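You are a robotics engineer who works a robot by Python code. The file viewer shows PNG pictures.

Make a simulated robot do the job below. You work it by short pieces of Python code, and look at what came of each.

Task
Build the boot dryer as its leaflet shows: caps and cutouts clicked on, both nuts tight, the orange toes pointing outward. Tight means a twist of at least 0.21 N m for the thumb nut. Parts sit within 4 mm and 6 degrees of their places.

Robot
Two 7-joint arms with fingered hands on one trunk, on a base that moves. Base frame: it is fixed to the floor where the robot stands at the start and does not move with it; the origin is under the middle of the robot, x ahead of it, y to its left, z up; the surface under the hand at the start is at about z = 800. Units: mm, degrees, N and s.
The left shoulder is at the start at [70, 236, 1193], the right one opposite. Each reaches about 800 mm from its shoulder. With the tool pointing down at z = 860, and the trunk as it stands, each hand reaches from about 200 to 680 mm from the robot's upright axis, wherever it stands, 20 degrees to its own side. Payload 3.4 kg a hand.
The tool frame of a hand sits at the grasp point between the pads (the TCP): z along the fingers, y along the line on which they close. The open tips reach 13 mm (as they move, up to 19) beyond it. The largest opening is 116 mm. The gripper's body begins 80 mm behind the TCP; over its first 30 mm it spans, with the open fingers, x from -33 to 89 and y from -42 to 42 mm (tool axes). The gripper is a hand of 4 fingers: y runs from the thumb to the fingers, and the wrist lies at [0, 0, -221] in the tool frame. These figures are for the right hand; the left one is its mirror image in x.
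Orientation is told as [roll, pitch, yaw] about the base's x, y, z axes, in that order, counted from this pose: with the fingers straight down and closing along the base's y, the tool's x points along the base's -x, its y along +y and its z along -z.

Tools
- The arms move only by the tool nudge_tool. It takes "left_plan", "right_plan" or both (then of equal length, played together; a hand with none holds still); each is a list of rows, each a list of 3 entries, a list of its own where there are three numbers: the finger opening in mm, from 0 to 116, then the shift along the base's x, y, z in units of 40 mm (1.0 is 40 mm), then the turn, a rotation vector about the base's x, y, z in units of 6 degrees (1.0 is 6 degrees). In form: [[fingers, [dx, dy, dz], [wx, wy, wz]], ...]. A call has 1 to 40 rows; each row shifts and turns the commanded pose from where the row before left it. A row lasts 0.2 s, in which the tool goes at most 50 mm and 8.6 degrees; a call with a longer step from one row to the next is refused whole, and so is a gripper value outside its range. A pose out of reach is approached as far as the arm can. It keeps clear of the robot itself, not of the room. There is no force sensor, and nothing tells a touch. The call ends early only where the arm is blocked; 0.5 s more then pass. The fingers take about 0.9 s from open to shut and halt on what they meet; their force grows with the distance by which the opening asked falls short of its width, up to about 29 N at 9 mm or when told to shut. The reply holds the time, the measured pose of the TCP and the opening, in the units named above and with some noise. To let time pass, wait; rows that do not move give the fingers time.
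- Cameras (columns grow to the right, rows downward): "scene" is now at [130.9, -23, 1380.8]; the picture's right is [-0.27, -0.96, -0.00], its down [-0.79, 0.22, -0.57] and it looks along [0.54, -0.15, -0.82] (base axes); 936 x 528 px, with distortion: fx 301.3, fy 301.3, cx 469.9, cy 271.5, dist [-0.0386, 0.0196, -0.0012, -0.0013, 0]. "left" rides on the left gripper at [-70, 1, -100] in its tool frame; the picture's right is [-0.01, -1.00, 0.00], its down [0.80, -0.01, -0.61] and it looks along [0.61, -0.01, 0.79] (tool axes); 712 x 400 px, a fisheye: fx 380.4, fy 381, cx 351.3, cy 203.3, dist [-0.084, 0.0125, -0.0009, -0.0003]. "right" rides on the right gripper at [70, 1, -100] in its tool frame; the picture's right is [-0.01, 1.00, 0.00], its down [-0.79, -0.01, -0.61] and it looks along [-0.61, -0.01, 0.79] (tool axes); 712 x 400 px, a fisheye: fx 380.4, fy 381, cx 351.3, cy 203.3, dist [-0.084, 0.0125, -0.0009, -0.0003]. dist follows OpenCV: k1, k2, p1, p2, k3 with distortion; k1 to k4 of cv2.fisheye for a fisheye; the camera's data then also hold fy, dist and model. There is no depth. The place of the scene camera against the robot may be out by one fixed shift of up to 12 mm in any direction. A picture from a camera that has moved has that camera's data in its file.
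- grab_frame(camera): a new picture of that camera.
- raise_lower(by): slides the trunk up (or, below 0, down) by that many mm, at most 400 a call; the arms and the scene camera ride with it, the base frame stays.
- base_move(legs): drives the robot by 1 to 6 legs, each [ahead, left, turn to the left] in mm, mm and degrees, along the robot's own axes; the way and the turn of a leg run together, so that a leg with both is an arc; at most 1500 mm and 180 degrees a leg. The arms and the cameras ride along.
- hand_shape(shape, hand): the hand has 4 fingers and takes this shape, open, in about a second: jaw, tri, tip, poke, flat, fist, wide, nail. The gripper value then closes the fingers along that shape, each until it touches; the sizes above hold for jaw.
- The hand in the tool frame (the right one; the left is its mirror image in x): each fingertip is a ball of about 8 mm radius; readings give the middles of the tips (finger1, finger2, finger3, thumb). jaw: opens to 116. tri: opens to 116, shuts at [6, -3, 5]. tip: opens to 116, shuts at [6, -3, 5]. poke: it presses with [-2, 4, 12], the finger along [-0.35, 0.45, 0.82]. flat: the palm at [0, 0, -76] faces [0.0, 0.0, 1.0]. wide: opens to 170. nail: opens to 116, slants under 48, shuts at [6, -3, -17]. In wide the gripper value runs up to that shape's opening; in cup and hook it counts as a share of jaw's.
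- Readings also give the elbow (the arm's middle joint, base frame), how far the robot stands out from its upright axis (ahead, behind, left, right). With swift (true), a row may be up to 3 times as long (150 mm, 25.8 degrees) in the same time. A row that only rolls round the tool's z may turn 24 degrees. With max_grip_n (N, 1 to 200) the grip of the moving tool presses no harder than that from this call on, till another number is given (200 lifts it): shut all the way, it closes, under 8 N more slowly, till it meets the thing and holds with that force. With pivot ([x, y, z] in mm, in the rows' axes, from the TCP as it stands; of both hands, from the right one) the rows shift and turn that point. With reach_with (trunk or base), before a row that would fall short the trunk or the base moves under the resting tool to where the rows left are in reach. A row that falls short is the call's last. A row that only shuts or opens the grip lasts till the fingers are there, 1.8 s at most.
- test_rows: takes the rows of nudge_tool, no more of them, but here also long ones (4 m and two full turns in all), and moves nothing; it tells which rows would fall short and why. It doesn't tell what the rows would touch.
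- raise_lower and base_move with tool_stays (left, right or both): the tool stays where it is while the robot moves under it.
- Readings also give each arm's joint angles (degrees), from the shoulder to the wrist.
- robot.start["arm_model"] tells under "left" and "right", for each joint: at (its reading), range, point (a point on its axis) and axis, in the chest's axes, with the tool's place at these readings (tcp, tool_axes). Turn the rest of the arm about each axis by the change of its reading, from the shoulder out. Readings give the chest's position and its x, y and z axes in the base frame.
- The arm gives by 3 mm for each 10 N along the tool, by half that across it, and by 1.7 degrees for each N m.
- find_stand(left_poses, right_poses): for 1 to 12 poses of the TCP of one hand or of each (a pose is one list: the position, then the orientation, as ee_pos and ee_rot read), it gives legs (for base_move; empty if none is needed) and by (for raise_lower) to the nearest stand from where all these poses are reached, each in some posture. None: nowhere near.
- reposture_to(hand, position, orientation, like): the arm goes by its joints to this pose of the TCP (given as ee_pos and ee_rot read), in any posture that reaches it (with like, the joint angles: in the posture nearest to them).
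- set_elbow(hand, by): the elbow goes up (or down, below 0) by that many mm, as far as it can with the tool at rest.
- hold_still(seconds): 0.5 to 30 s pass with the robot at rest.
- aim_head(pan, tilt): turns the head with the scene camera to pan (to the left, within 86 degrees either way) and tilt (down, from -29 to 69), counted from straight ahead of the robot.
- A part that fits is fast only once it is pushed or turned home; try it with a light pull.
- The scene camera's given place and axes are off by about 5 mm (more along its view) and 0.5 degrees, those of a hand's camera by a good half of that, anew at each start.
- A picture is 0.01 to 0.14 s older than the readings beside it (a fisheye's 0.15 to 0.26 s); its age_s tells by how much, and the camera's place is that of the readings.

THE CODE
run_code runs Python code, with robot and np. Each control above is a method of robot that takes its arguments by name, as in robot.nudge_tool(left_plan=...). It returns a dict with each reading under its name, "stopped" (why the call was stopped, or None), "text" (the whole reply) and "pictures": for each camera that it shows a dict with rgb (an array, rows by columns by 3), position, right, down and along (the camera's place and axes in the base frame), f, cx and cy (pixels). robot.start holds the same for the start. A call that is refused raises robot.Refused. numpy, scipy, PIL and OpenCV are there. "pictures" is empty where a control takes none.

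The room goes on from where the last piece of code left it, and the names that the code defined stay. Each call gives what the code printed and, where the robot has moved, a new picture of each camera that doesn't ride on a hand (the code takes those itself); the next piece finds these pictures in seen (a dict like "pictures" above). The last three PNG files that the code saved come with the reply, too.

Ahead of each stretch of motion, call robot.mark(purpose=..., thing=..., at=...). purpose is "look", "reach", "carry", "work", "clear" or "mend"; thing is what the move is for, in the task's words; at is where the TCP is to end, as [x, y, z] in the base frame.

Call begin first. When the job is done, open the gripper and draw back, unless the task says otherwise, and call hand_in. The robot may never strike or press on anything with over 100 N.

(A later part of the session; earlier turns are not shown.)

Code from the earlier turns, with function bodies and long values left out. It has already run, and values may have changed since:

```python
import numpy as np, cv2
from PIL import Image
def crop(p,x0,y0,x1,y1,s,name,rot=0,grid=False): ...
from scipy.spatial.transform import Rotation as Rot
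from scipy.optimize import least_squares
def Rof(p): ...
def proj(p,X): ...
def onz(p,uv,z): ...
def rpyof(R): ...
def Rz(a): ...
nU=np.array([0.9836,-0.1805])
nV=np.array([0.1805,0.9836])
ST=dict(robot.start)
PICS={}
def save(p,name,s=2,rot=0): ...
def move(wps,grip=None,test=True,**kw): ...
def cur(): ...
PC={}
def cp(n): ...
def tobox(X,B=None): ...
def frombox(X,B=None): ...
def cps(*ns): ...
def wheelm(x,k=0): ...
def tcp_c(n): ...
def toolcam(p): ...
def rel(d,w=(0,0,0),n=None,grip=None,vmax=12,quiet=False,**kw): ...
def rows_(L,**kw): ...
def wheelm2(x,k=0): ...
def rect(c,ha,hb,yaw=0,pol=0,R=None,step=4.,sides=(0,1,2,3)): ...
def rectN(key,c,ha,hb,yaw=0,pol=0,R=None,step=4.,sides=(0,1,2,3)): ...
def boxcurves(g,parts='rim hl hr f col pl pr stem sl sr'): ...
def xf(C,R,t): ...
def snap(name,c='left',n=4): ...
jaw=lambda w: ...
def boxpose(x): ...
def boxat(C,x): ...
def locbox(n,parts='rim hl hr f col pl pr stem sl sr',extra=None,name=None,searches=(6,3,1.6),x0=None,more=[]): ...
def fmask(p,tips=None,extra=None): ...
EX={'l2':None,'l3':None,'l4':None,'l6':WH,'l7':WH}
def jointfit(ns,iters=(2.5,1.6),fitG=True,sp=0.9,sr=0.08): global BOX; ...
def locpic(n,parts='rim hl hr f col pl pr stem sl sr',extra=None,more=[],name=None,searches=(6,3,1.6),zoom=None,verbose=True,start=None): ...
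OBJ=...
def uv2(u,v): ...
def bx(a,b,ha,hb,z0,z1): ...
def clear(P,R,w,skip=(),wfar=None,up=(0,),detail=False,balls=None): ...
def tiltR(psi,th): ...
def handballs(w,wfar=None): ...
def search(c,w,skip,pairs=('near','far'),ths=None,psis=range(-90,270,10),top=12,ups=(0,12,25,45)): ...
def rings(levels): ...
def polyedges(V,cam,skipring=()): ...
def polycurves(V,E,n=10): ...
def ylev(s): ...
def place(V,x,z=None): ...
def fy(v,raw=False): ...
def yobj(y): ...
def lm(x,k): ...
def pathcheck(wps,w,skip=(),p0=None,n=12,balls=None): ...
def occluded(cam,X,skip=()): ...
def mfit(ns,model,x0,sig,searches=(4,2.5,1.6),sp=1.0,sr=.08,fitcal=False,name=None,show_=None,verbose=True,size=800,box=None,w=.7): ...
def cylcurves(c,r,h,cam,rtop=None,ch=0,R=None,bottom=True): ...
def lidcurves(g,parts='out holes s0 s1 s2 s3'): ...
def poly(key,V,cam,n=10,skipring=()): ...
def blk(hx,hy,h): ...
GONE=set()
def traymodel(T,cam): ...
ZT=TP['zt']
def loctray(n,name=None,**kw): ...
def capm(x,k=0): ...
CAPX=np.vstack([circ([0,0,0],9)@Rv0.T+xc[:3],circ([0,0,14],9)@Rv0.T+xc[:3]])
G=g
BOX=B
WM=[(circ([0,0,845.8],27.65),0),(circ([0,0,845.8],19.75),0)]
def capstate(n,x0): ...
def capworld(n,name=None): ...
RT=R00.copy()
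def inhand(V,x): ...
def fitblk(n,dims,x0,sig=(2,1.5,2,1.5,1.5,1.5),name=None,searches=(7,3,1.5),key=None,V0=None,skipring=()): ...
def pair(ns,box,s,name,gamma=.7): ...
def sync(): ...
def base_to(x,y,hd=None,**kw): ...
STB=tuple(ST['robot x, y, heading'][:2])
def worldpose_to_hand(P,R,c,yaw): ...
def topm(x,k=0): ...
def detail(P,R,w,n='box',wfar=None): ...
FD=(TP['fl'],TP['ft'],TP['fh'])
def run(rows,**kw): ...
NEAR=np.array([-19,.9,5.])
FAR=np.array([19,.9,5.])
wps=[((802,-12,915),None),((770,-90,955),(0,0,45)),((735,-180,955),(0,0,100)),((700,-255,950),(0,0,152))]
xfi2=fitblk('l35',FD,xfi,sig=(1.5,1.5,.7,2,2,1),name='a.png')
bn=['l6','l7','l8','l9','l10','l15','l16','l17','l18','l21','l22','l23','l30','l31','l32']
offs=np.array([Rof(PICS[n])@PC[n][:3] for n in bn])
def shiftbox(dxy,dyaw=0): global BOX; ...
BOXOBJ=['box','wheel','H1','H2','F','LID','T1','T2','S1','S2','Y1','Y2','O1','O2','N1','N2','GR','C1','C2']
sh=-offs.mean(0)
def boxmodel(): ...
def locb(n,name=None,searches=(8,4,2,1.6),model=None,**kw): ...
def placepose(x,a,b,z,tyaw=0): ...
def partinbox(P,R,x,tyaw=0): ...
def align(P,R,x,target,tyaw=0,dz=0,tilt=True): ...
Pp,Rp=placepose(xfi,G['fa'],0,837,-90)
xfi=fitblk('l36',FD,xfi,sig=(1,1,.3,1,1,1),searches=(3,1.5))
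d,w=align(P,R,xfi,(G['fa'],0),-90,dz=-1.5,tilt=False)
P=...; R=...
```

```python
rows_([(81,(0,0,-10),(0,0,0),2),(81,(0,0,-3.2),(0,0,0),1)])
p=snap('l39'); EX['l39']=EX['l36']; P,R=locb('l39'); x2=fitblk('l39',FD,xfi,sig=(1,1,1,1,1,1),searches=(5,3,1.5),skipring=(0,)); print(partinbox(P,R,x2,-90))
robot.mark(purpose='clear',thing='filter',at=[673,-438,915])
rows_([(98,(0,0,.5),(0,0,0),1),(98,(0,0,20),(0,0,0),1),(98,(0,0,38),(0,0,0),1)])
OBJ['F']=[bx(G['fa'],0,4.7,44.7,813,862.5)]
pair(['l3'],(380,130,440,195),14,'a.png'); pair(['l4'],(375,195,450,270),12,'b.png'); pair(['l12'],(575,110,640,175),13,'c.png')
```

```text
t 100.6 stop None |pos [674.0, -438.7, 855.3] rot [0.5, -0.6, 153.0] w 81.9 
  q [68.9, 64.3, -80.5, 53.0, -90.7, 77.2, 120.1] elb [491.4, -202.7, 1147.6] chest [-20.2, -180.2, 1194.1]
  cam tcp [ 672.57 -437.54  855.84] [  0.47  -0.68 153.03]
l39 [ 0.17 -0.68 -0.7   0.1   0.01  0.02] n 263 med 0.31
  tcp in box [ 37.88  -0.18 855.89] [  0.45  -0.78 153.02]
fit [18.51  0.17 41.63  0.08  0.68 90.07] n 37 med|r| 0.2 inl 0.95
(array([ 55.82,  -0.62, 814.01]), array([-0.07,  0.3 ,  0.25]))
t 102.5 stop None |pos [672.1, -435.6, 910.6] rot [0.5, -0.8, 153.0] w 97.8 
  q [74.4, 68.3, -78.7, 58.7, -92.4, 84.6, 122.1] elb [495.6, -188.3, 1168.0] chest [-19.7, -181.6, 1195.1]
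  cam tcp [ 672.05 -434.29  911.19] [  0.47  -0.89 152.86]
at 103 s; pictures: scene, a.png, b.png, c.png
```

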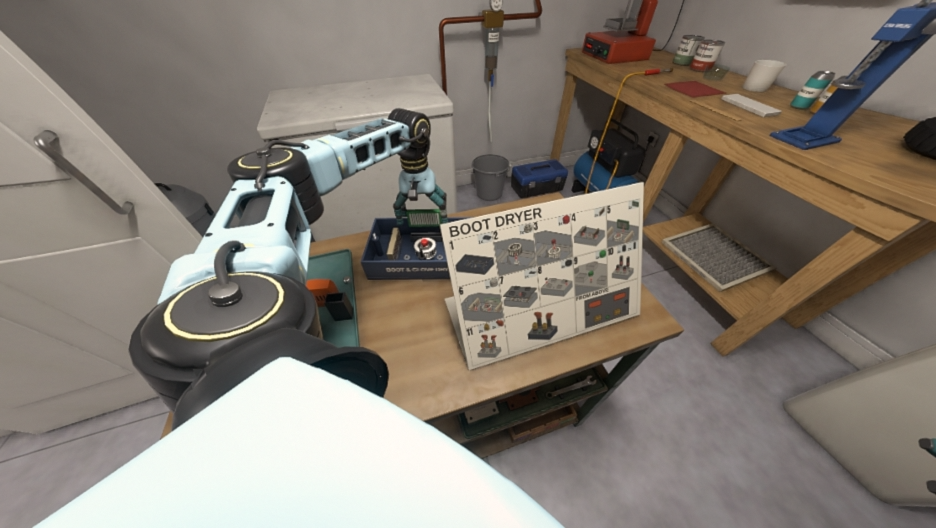

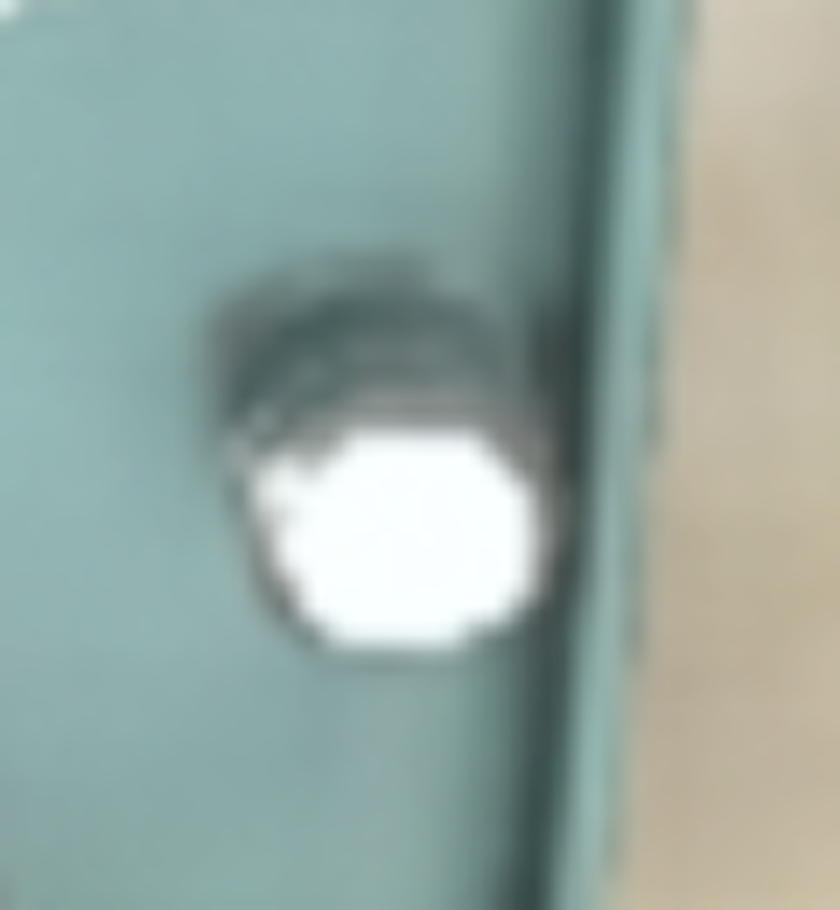

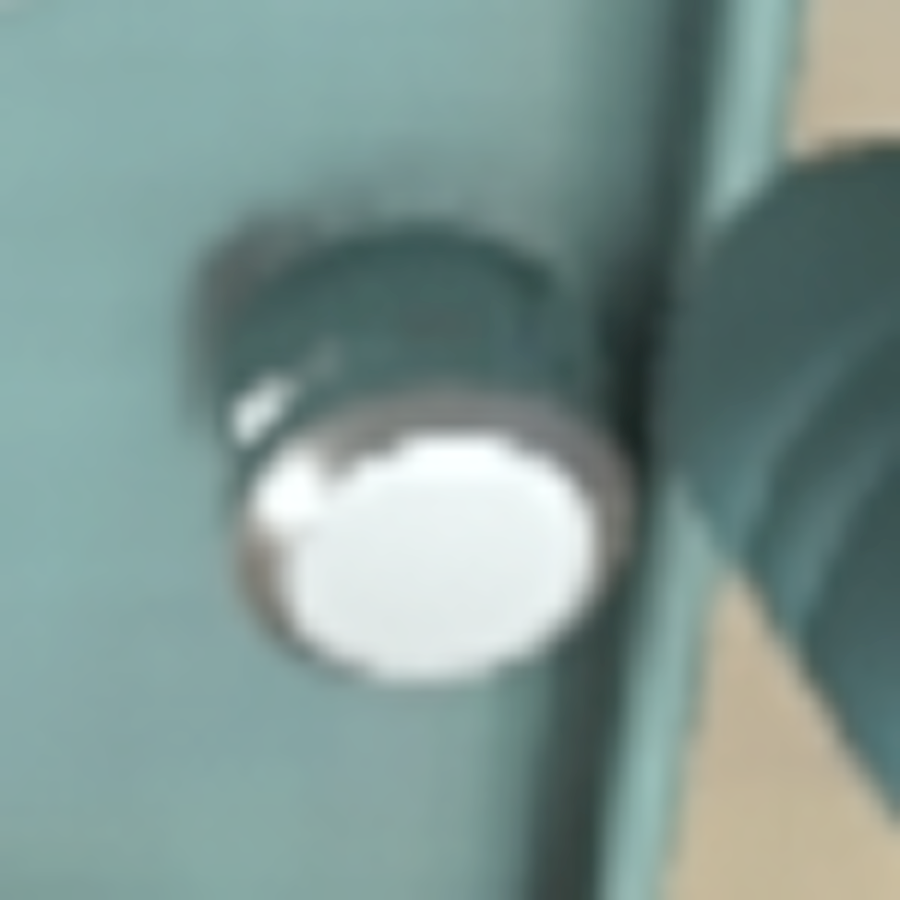

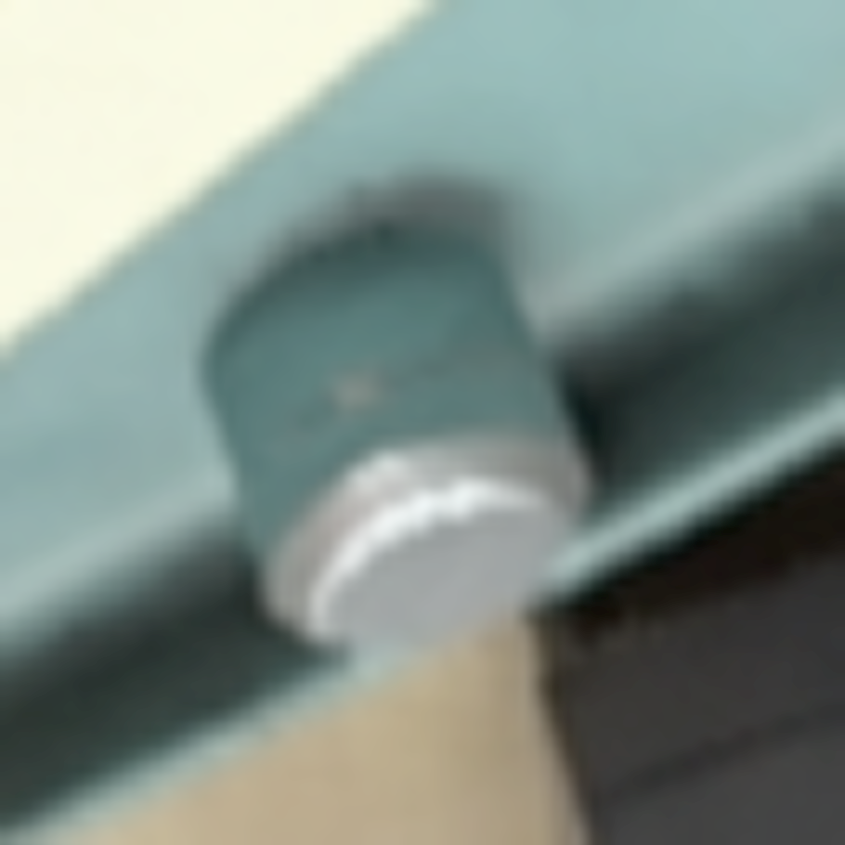

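```python
print(ST['left_fingertips'])
p=snap('l40'); save(p,'a.png'); S3=snap('S3','scene',4); crop(S3,350,170,480,290,9,'b.png')
```

```text
[[-19.0, 57.0, 4.9], [18.8, 50.9, 6.1], [18.8, -51.0, 6.0], [-18.4, -56.9, 5.2]]
at 103 s; pictures: a.png, b.png
```

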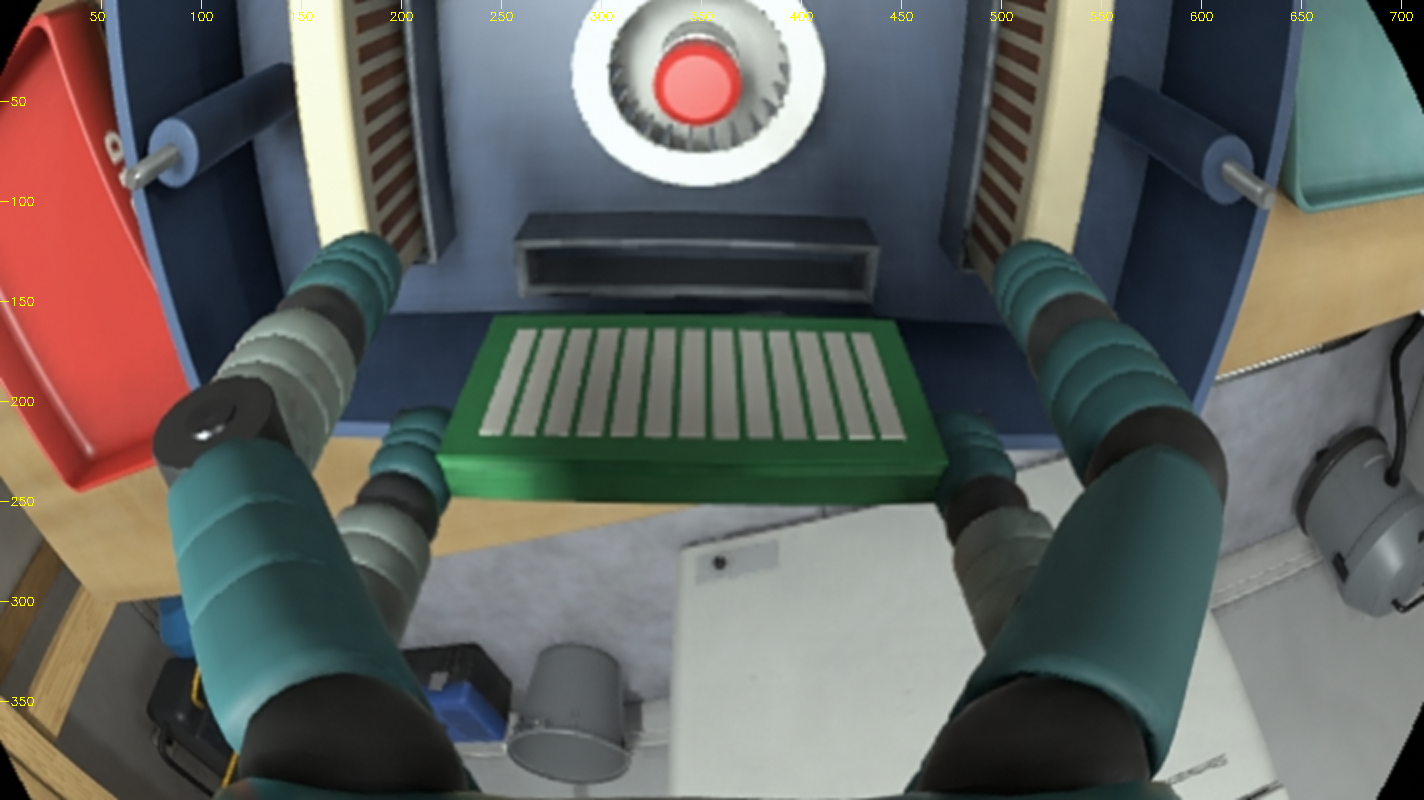

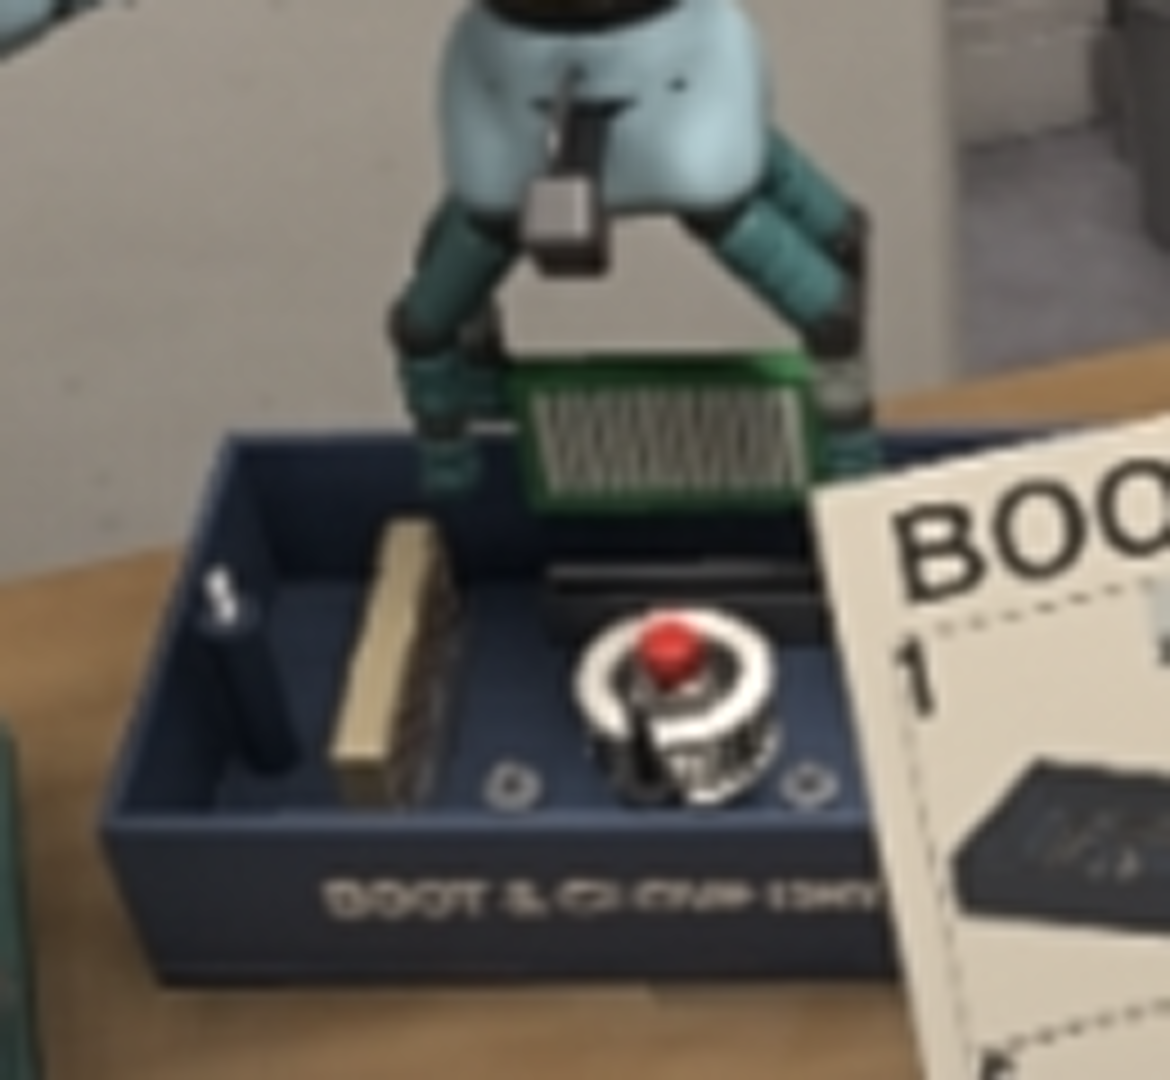

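```python
robot.mark(purpose='mend',thing='filter',at=[673,-438,855])
EX['l40']=EX['l36']; P,R=locb('l40'); xfi=fitblk('l40',FD,xfi,sig=(1,1,.5,1,1,1),searches=(5,3,1.5))
d,w=align(P,R,xfi,(G['fa'],0),-90,tilt=False); z0=partinbox(P,R,xfi,-90)[0][2]
rows_([(81,(d[0],d[1],(835-z0)/2),(0,0,0),1),(81,(0,0,(835-z0)/2),(0,0,0),2)]); print(ST['left_fingertips'])
p=snap('l41'); EX['l41']=EX['l36']; P,R=locb('l41'); xfi=fitblk('l41',FD,xfi,sig=(1,1,.3,1,1,1),searches=(5,3,1.5)); d,w=align(P,R,xfi,(G['fa'],0),-90,dz=-2,tilt=False); z0=partinbox(P,R,xfi,-90)[0][2]
```

```text
l40 [-0.62 -0.59 -0.11 -0.06  0.06 -0.04] n 286 med 0.29
  tcp in box [ 36.65   1.77 911.01] [  0.45  -0.83 152.93]
fit [18.55  1.23 43.36  0.6   0.78 90.07] n 79 med|r| 0.19 inl 0.84
part (array([ 54.57,   0.23, 867.4 ]), array([-0.34, -0.05,  0.16])) -> d [ 1.08 -0.75  0.  ] w [ 0.    0.   -0.16]
t 104.0 stop None |pos [674.9, -438.5, 879.1] rot [0.5, -0.9, 152.9] w 79.2 
  q [71.0, 66.0, -79.2, 55.2, -91.7, 80.6, 120.7] elb [495.5, -198.5, 1156.8] chest [-19.9, -181.5, 1195.1]
  cam tcp [ 674.84 -437.2   880.53] [  0.46  -0.75 152.96]
[[-19.4, 44.7, 5.0], [18.8, 47.4, 4.8], [18.9, -45.4, 5.6], [-18.4, -45.6, 5.1]]
l41 [-0.04 -1.84 -0.56  0.13  0.01  0.02] n 291 med 0.3
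  tcp in box [ 38.84   0.92 879.73] [  0.44  -0.88 152.94]
fit [17.75  0.78 43.21  0.87  1.02 91.01] n 34 med|r| 0.27 inl 0.82
part (array([ 55.93,  -0.16, 836.26]), array([-0.34, -0.32,  1.12])) -> d [ 0.19  0.46 -2.  ] w [ 0.    0.   -1.12]
at 104 s; pictures: scene
```

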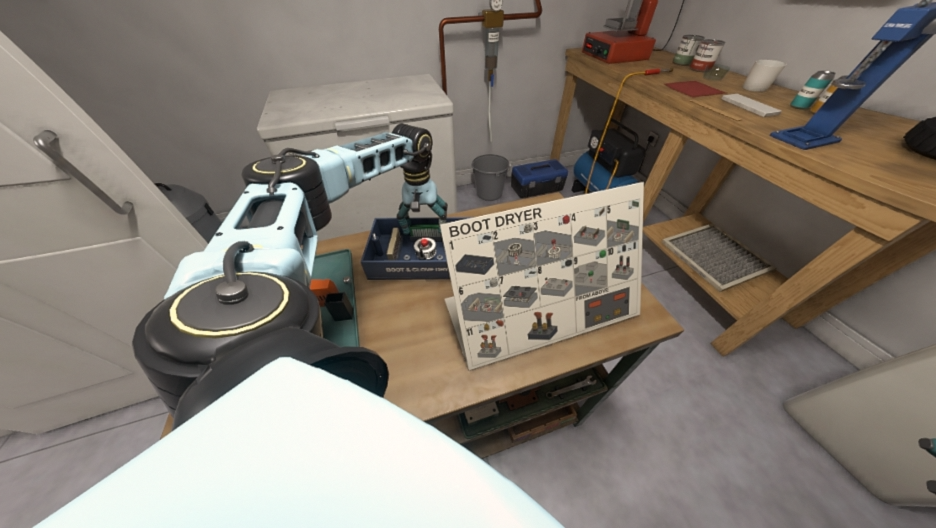

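```python
pair(['l36'],(170,100,530,310),4.5,'a.png'); pair(['l41'],(170,100,530,310),4.5,'b.png'); print(PICS['l41']['age_s'])
```

```text
0.181
at 104 s; pictures: a.png, b.png
```

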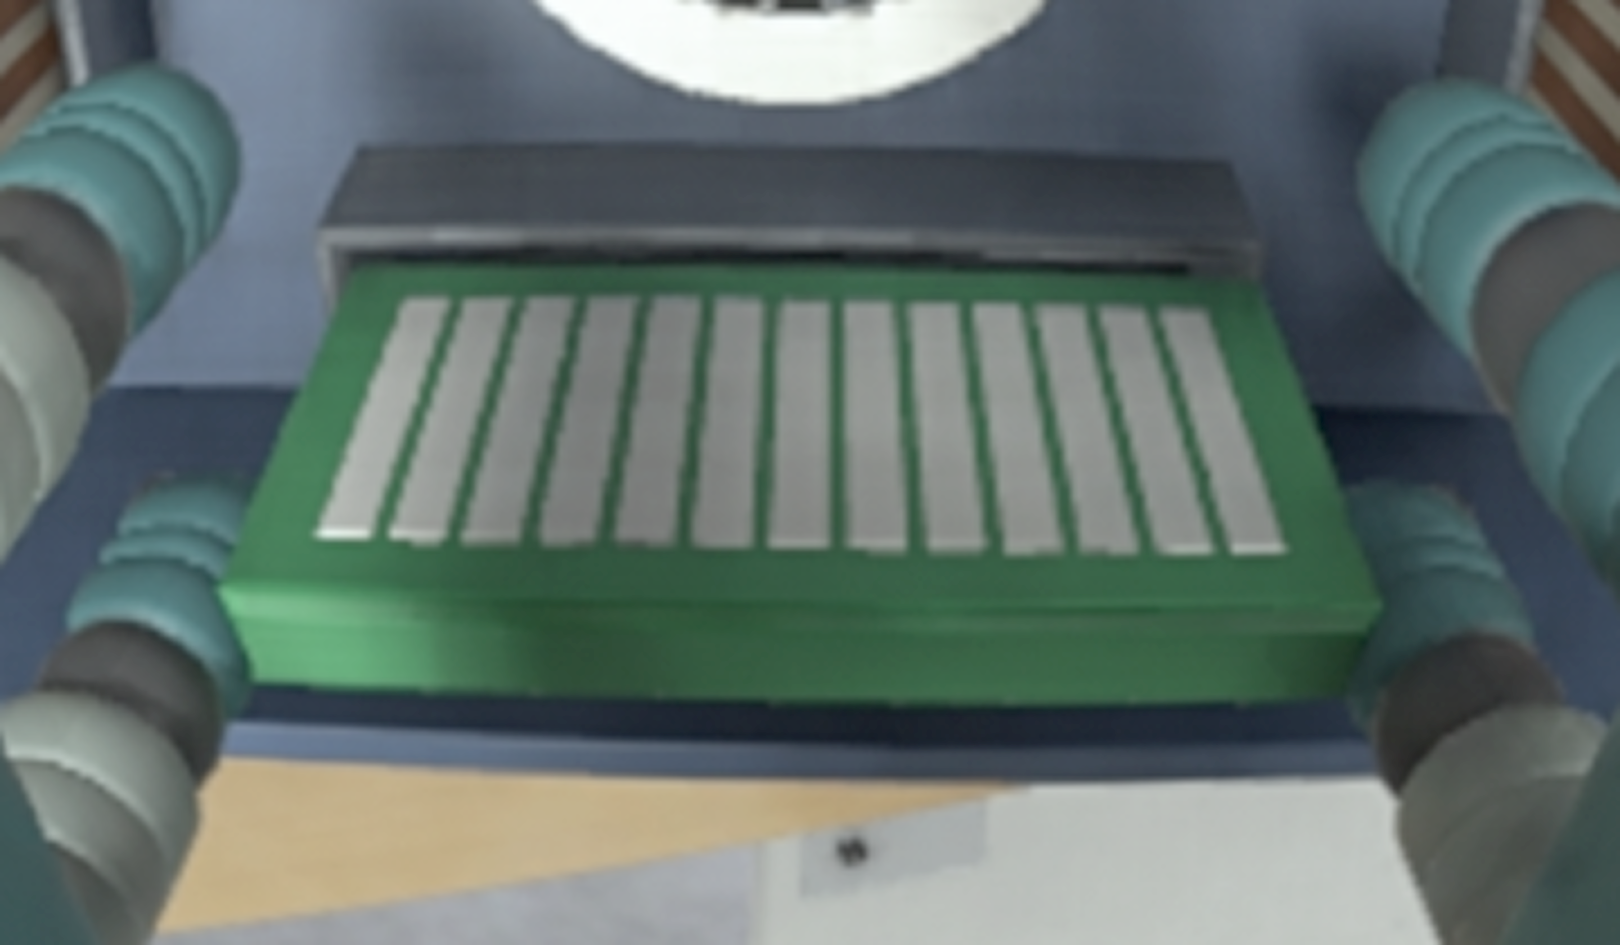

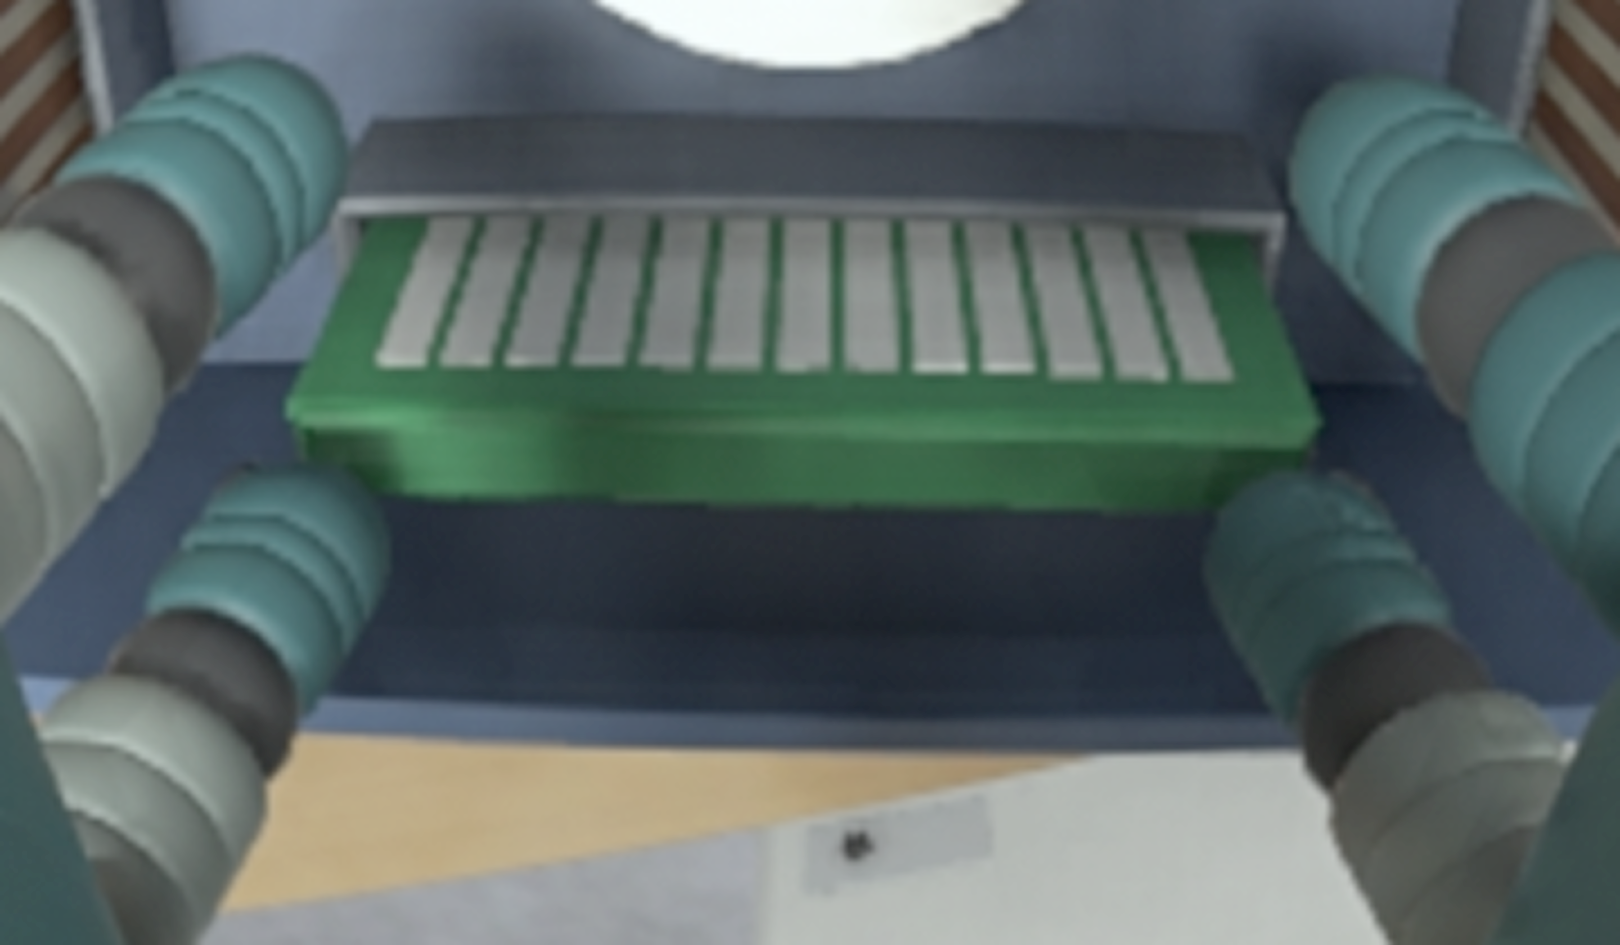

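```python
def fitworld(ns,V0,x0,sig,name=None,skipring=(),searches=(7,3,1.5),n=14,owner=None):
    "x: a,b,z in the box frame, then turns about a, b, z"
    def VV(x): return frombox(V0@Rot.from_rotvec(x[3:6],degrees=True).as_matrix().T+x[:3])
    Es={}
    def m(x,cam):
        k=tuple(cam.round())
        if k not in Es: Es[k]=polyedges(VV(np.array(x0,float)),cam,skipring)
        return [(owner,polycurves(VV(x),Es[k],n))]
    return mfit(ns,m,x0,sig,searches=searches,sp=0,name=name)
EX['l41']=None; locb('l41')
def blk2(hx,hy,z0,z1): return rings([(-hx,hx,hy,hy,z0),(-hx,hx,hy,hy,z1)])
fitworld(['l41'],blk2(4.7,44.65,22,49.2),[G['fa'],0,813.3,0,0,0],[.5,1,3,1,2,1],name='a.png',skipring=(0,),owner='F')
for nme,b in (('H1',G['hb']),('H2',-G['hb'])): fitworld(['l40'],blk2(49.5,6.9,25,49.3),[0,b,813.3,0,0,0],[.5,1,3,2,1,1],skipring=(0,),owner=nme)
```

```text
l41 [-0.05 -1.83 -0.55  0.13  0.01  0.03] n 293 med 0.31
  tcp in box [ 38.84   0.92 879.72] [  0.44  -0.88 152.94]
l41 [-0.05 -1.83 -0.55  0.13  0.01  0.03] n 53 med 0.22
x [ 55.72   0.44 814.5    0.01   0.04  -0.35]
l40 [-0.62 -0.59 -0.11 -0.06  0.06 -0.04] n 18 med 0.04
x [ -0.    81.83 813.57   0.63   0.02  -0.02]
l40 [-0.62 -0.59 -0.11 -0.06  0.06 -0.04] n 17 med 0.06
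x [ -0.   -81.91 813.74  -0.25  -0.13  -0.2 ]
at 104 s; pictures: a.png
```

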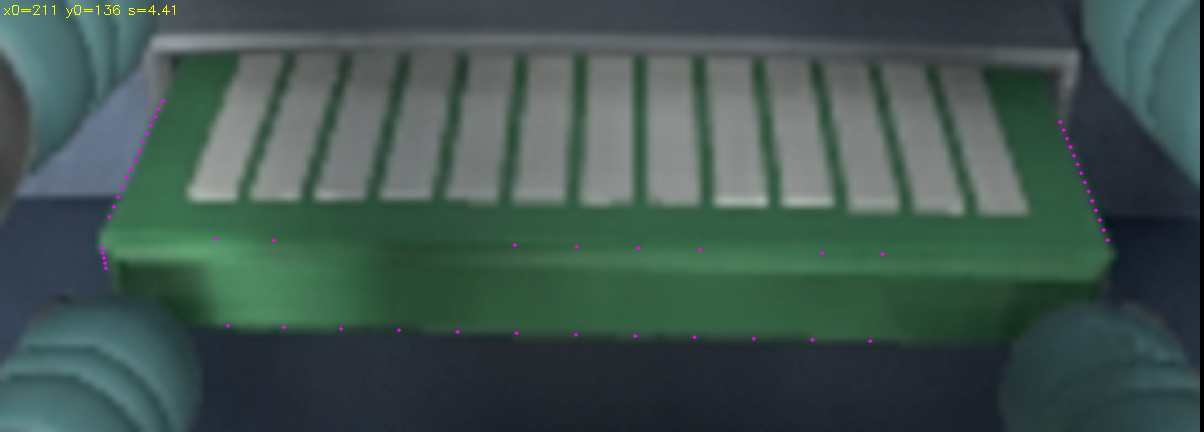

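```python
pl=[]
for n,x0_,y0_,s_,a,b in [('l3',380,130,14,(660,50),(590,880)),('l4',375,195,12,(765,50),(640,860)),('l12',575,110,13,(810,425),(100,795))]:
    q=cp(n)
    for z in (810,814,818): 
        X=onz(q,[(x0_+a[0]/s_-.5,y0_+a[1]/s_-.5),(x0_+b[0]/s_-.5,y0_+b[1]/s_-.5)],z); print(n,z,X[:,:2]@nU,X[:,:2]@nV)
def cylm(x,cam): return [('cut2',cylcurves(np.array([x[0],x[1],ZT]),x[2],x[3],cam,rtop=x[4],ch=1.8))]
xcu=mfit(['l3','l4','l12'],cylm,[643.5,-205.5,8.6,12.5,6.8],[2,2,.5,1.5,.5],sp=0,searches=(4,2.5,1.5),name='a.png',show_=['l4','l12'],size=600); print(xcu[:2]@nU,xcu[:2]@nV)
```

```text
l3 810 [698.59 643.15] [ -99.66 -100.67]
l3 814 [700.6  646.03] [-98.79 -99.77]
l3 818 [702.61 648.91] [-97.91 -98.88]
l4 810 [693.72 643.22] [-100.46 -101.25]
l4 814 [696.7  647.52] [ -99.32 -100.09]
l4 818 [699.68 651.81] [-98.18 -98.93]
l12 810 [689.3  641.61] [-109.09 -108.97]
l12 814 [690.28 644.35] [-100.7  -100.59]
l12 818 [691.27 647.08] [-92.31 -92.2 ]
l3 [ 1.25 -0.82 -1.15 -0.01  0.07  0.02] n 39 med 0.49
l4 [ 0.35 -0.3  -1.8  -0.01  0.03 -0.01] n 28 med 0.46
l12 [-0.27  0.37  0.31 -0.15 -0.04  0.08] n 33 med 0.63
x [ 645.25 -206.77    7.69   12.46    7.47]
671.9859440543985 -86.91671839144382
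at 104 s; pictures: a.png
```

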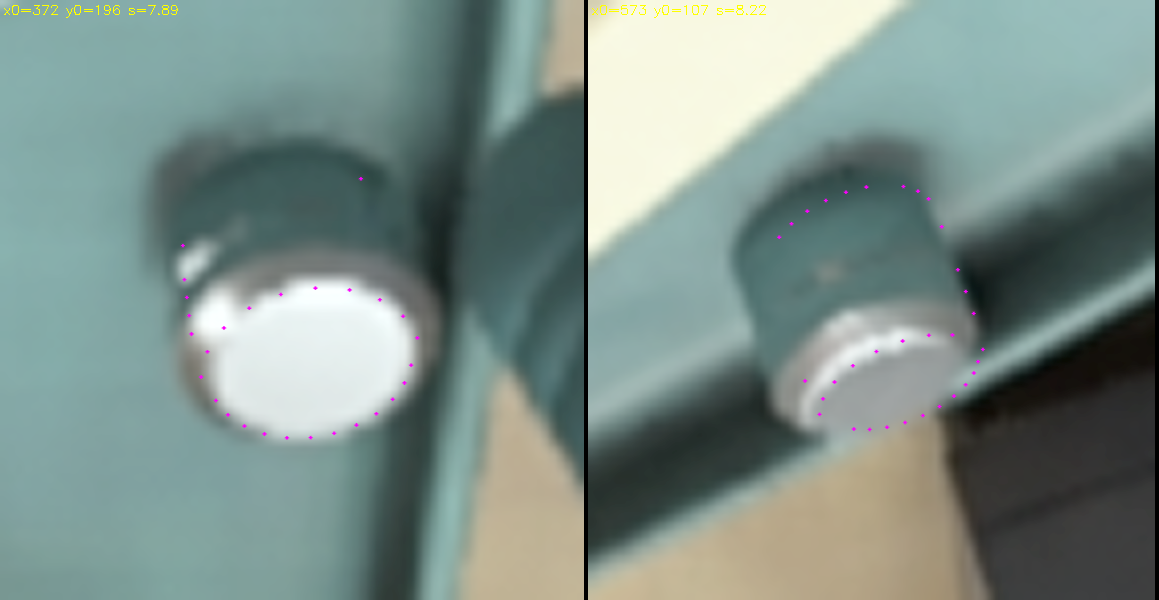

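```python
GONE_=set(GONE); GONE-= {'h1','h2','fi'}
_o=dict(OBJ)
EX['l14']=CAPX
for n in ('l14',): loctray(n,searches=(8,4,2,1.6))
GONE-={'red'}
loctray('l5',searches=(8,4,2,1.6))
GONE=GONE_
def sheet(items,name,s=4,gamma=.75):
    ims=[]
    for n,box in items:
        im=(255*(cv2.resize(PICS[n]['rgb'][box[1]:box[3],box[0]:box[2]],None,fx=s,fy=s,interpolation=cv2.INTER_CUBIC)/255.)**gamma).astype(np.uint8); ims.append(im)
    h=max(i.shape[0] for i in ims); Image.fromarray(np.hstack([np.pad(i,((0,h-i.shape[0]),(0,0),(0,0))) for i in ims])).save(name); print(name,np.cumsum([0]+[i.shape[1] for i in ims]))
sheet([('l14',(420,45,560,195)),('l4',(215,245,385,390))],'a.png',6)
sheet([('l19',(315,225,475,350)),('l24',(45,195,135,280))],'b.png',7)
```

```text
l14 [ 0.8  -1.58  0.57  0.24 -0.02  0.09] n 258 med 0.34
  tcp [628.14 -50.83 906.82] [-0.3  27.69 20.76]
l5 [-1.05  1.16  0.64  0.01 -0.04 -0.05] n 255 med 0.42
  tcp [ 713.92 -183.43  827.15] [ -0.02  -0.23 -11.8 ]
a.png [   0  840 1860]
b.png [   0 1120 1750]
at 104 s; pictures: a.png, b.png
```

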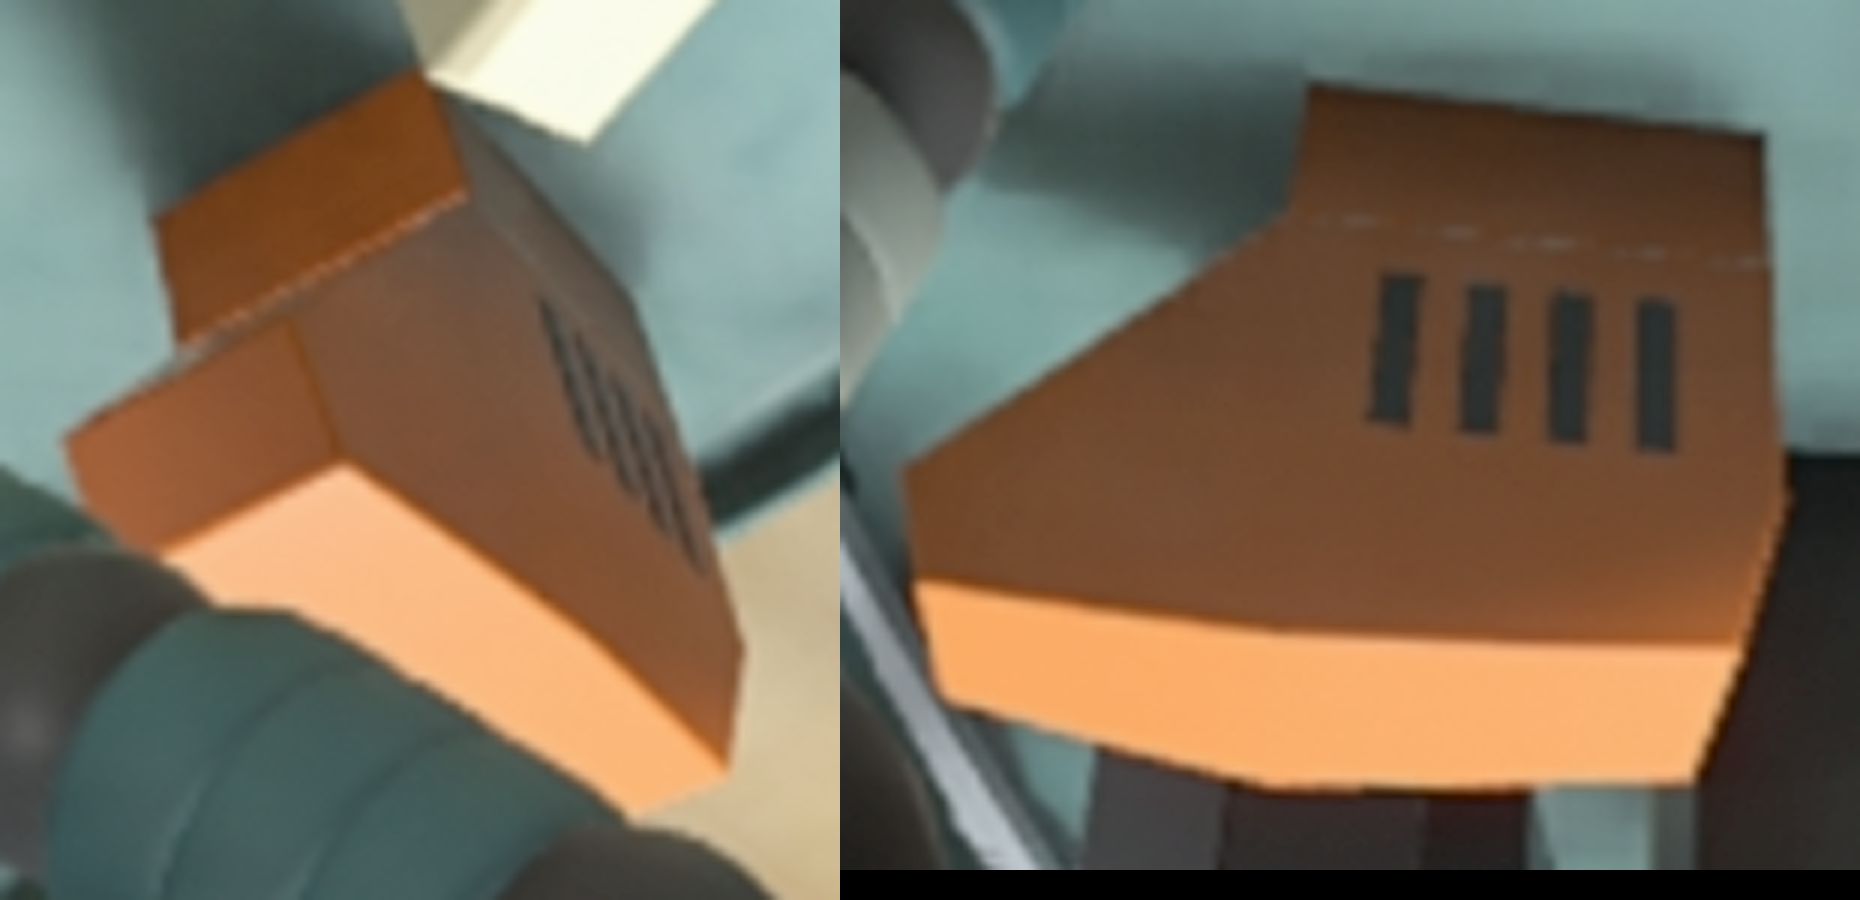

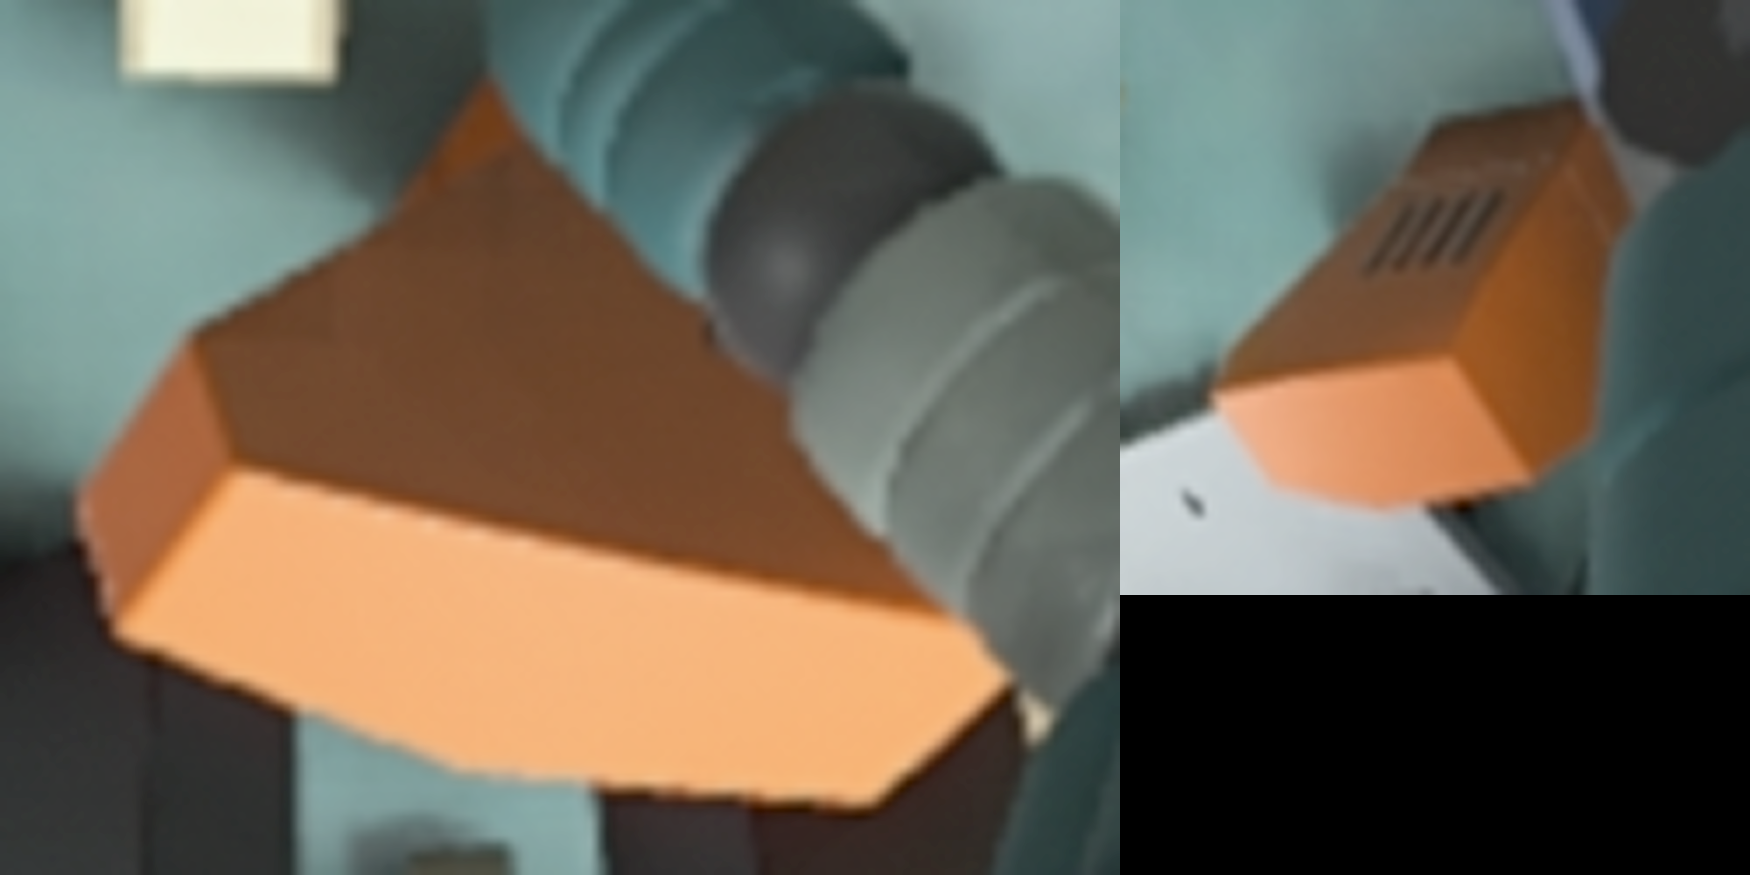

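```python
ON='bx by hm xt yt zt xt2 yt2 H xk yk xh yh ym zm'.split()
OS=dict(zip(ON,[23,17.2,15,53,11,47,51,10.5,60,20,14.5,-20,13,15.5,48]))
def overt(s):
    D={}
    for sg,c in ((1,'+'),(-1,'-')):
        D['Bt'+c]=(s['bx'],sg*s['by'],0);D['Bh'+c]=(-s['bx'],sg*s['by'],0);D['Mt'+c]=(s['bx'],sg*s['by'],s['hm']);D['Mh'+c]=(-s['bx'],sg*s['by'],s['hm'])
        D['TL'+c]=(s['xt'],sg*s['yt'],s['zt']);D['TT'+c]=(s['xt2'],sg*s['yt2'],s['H']);D['KT'+c]=(s['xk'],sg*s['yk'],s['H']);D['HT'+c]=(s['xh'],sg*s['yh'],s['H']);D['HM'+c]=(-s['bx'],sg*s['ym'],s['zm'])
    return {k:np.array(v,float) for k,v in D.items()}
oo=[('l14',420,45,6,{'Bt-':(420,70),'Bt+':(152,220),'Mt-':(467,192),'Mt+':(178,347),'TL-':(290,320),'TL+':(62,440),'TT-':(345,462),'HM-':(745,650),'HT-':(728,773),'HT+':(637,820)}),
('l4',215,245,6,{'Bt-':(470,82),'Bh-':(925,133),'Mt-':(450,213),'Mh-':(932,265),'TL-':(62,468),'TT-':(75,578),'TT+':(102,700),'KT-':(425,628),'KT+':(422,790),'HT-':(903,648),'HT+':(857,783),'HM-':(950,500)}),
('l19',315,225,7,{'TL-':(193,333),'TL+':(78,500),'TT-':(235,463),'TT+':(112,633),'KT+':(455,768),'HT+':(872,808)}),
('l2',150,0,5,{'TT-':(1176,419),'TT+':(1146,527),'TL-':(1150,392),'TL+':(1120,497),'HT-':(1554,494),'HT+':(1519,617),'Bt-':(1290,325),'KT+':(1310,590),'HM-':(1560,455)}),
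('l3',30,0,4,{'TT-':(997,953),'TT+':(995,1037),'TL-':(987,910),'HT-':(1394,982),'HT+':(1370,1080),'KT+':(1160,1080),'Bt-':(1178,749),'Bh-':(1397,772),'HM-':(1412,912)})]
def fo(v):
    D=overt(dict(zip(ON,v))); r=[]
    for n,a,b,s_,o in oo:
        q=cp(n)
        for k,uv in o.items(): r.append(proj(q,place(D[k],v[-3:]))[0]-[a+uv[0]/s_-.5,b+uv[1]/s_-.5])
    return np.concatenate(r)
s=least_squares(fo,np.r_[[OS[k] for k in ON],607,-152,70],loss='soft_l1'); OS=dict(zip(ON,s.x)); o2=s.x[-3:]; print({k:round(float(v),1) for k,v in OS.items()},o2,np.median(np.abs(s.fun)),np.abs(s.fun).max())
def oobj(o,z=None):
    z=ZT if z is None else z; L=[]
    def B(x0,x1,hy,z0,z1): c=np.array([(x0+x1)/2,0,0])@Rz(o[2]).T; L.append((o[0]+c[0],o[1]+c[1],(x1-x0)/2,hy,o[2],z+z0,z+z1))
    B(-23,23,17.2,0,22);B(-23,33,16.6,22,33);B(-23,43,16,33,42);B(-23,25,15.5,42,OS['H']-6);B(-22,25,14.3,42,OS['H']);B(25,OS['xt'],12.5,42,OS['H']); return L
OBJ['o2']=oobj(o2)
OBJ['rim']=[(*uv2(553,-100.3),234,2.3,-10.3,800,814.5),(*uv2(553,225),234,2.3,-10.3,800,814.5),(*uv2(321,63),2.3,163,-10.3,800,814.5),(*uv2(787,63),2.3,163,-10.3,800,814.5)]
C2=np.array([645.3,-206.5,ZT+8]); C1=np.array([379.5,-52,ZT+8])
def table(c,w,skip,ths=(0,10,20,30),psis=range(-120,240,15),ups=(0,12,25,45),pair_='near',thr=1.5,wfar=None):
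    B=handballs(w,wfar)
    for th in ths:
        s=''
        for psi in psis:
            R=tiltR(psi,th); P=np.array(c)-R@(NEAR if pair_=='near' else FAR); v=clear(P,R,w,skip=skip,up=ups,balls=B)
            if v>thr: s+=f' {psi}:{v:.0f}'
        print('  th',th,s)
print('cut2'); table(C2,26,('cut2','floor'))
print('cut1'); table(C1,26,('cut1','floor'))
for b in (41.8,-41.8): print('peg',b); table(frombox([-44.9,b,852]),25,('floor',))
```

```text
{'bx': 23.7, 'by': 17.7, 'hm': 16.2, 'xt': 55.7, 'yt': 11.2, 'zt': 48.1, 'xt2': 52.1, 'yt2': 11.1, 'H': 59.2, 'xk': 20.5, 'yk': 17.1, 'xh': -19.7, 'yh': 12.5, 'ym': 16.1, 'zm': 43.3} [ 607.98 -152.06   71.38] 0.8705116334205094 17.831292972706024
cut2
  th 0 
  th 10 
  th 20 
  th 30 
cut1
  th 0 
  th 10 
  th 20 
  th 30 
peg 41.8
  th 0 
  th 10 
  th 20 
  th 30 
peg -41.8
  th 0 
  th 10 
  th 20 
  th 30
at 104 s; pictures: none, as the robot has not moved
```

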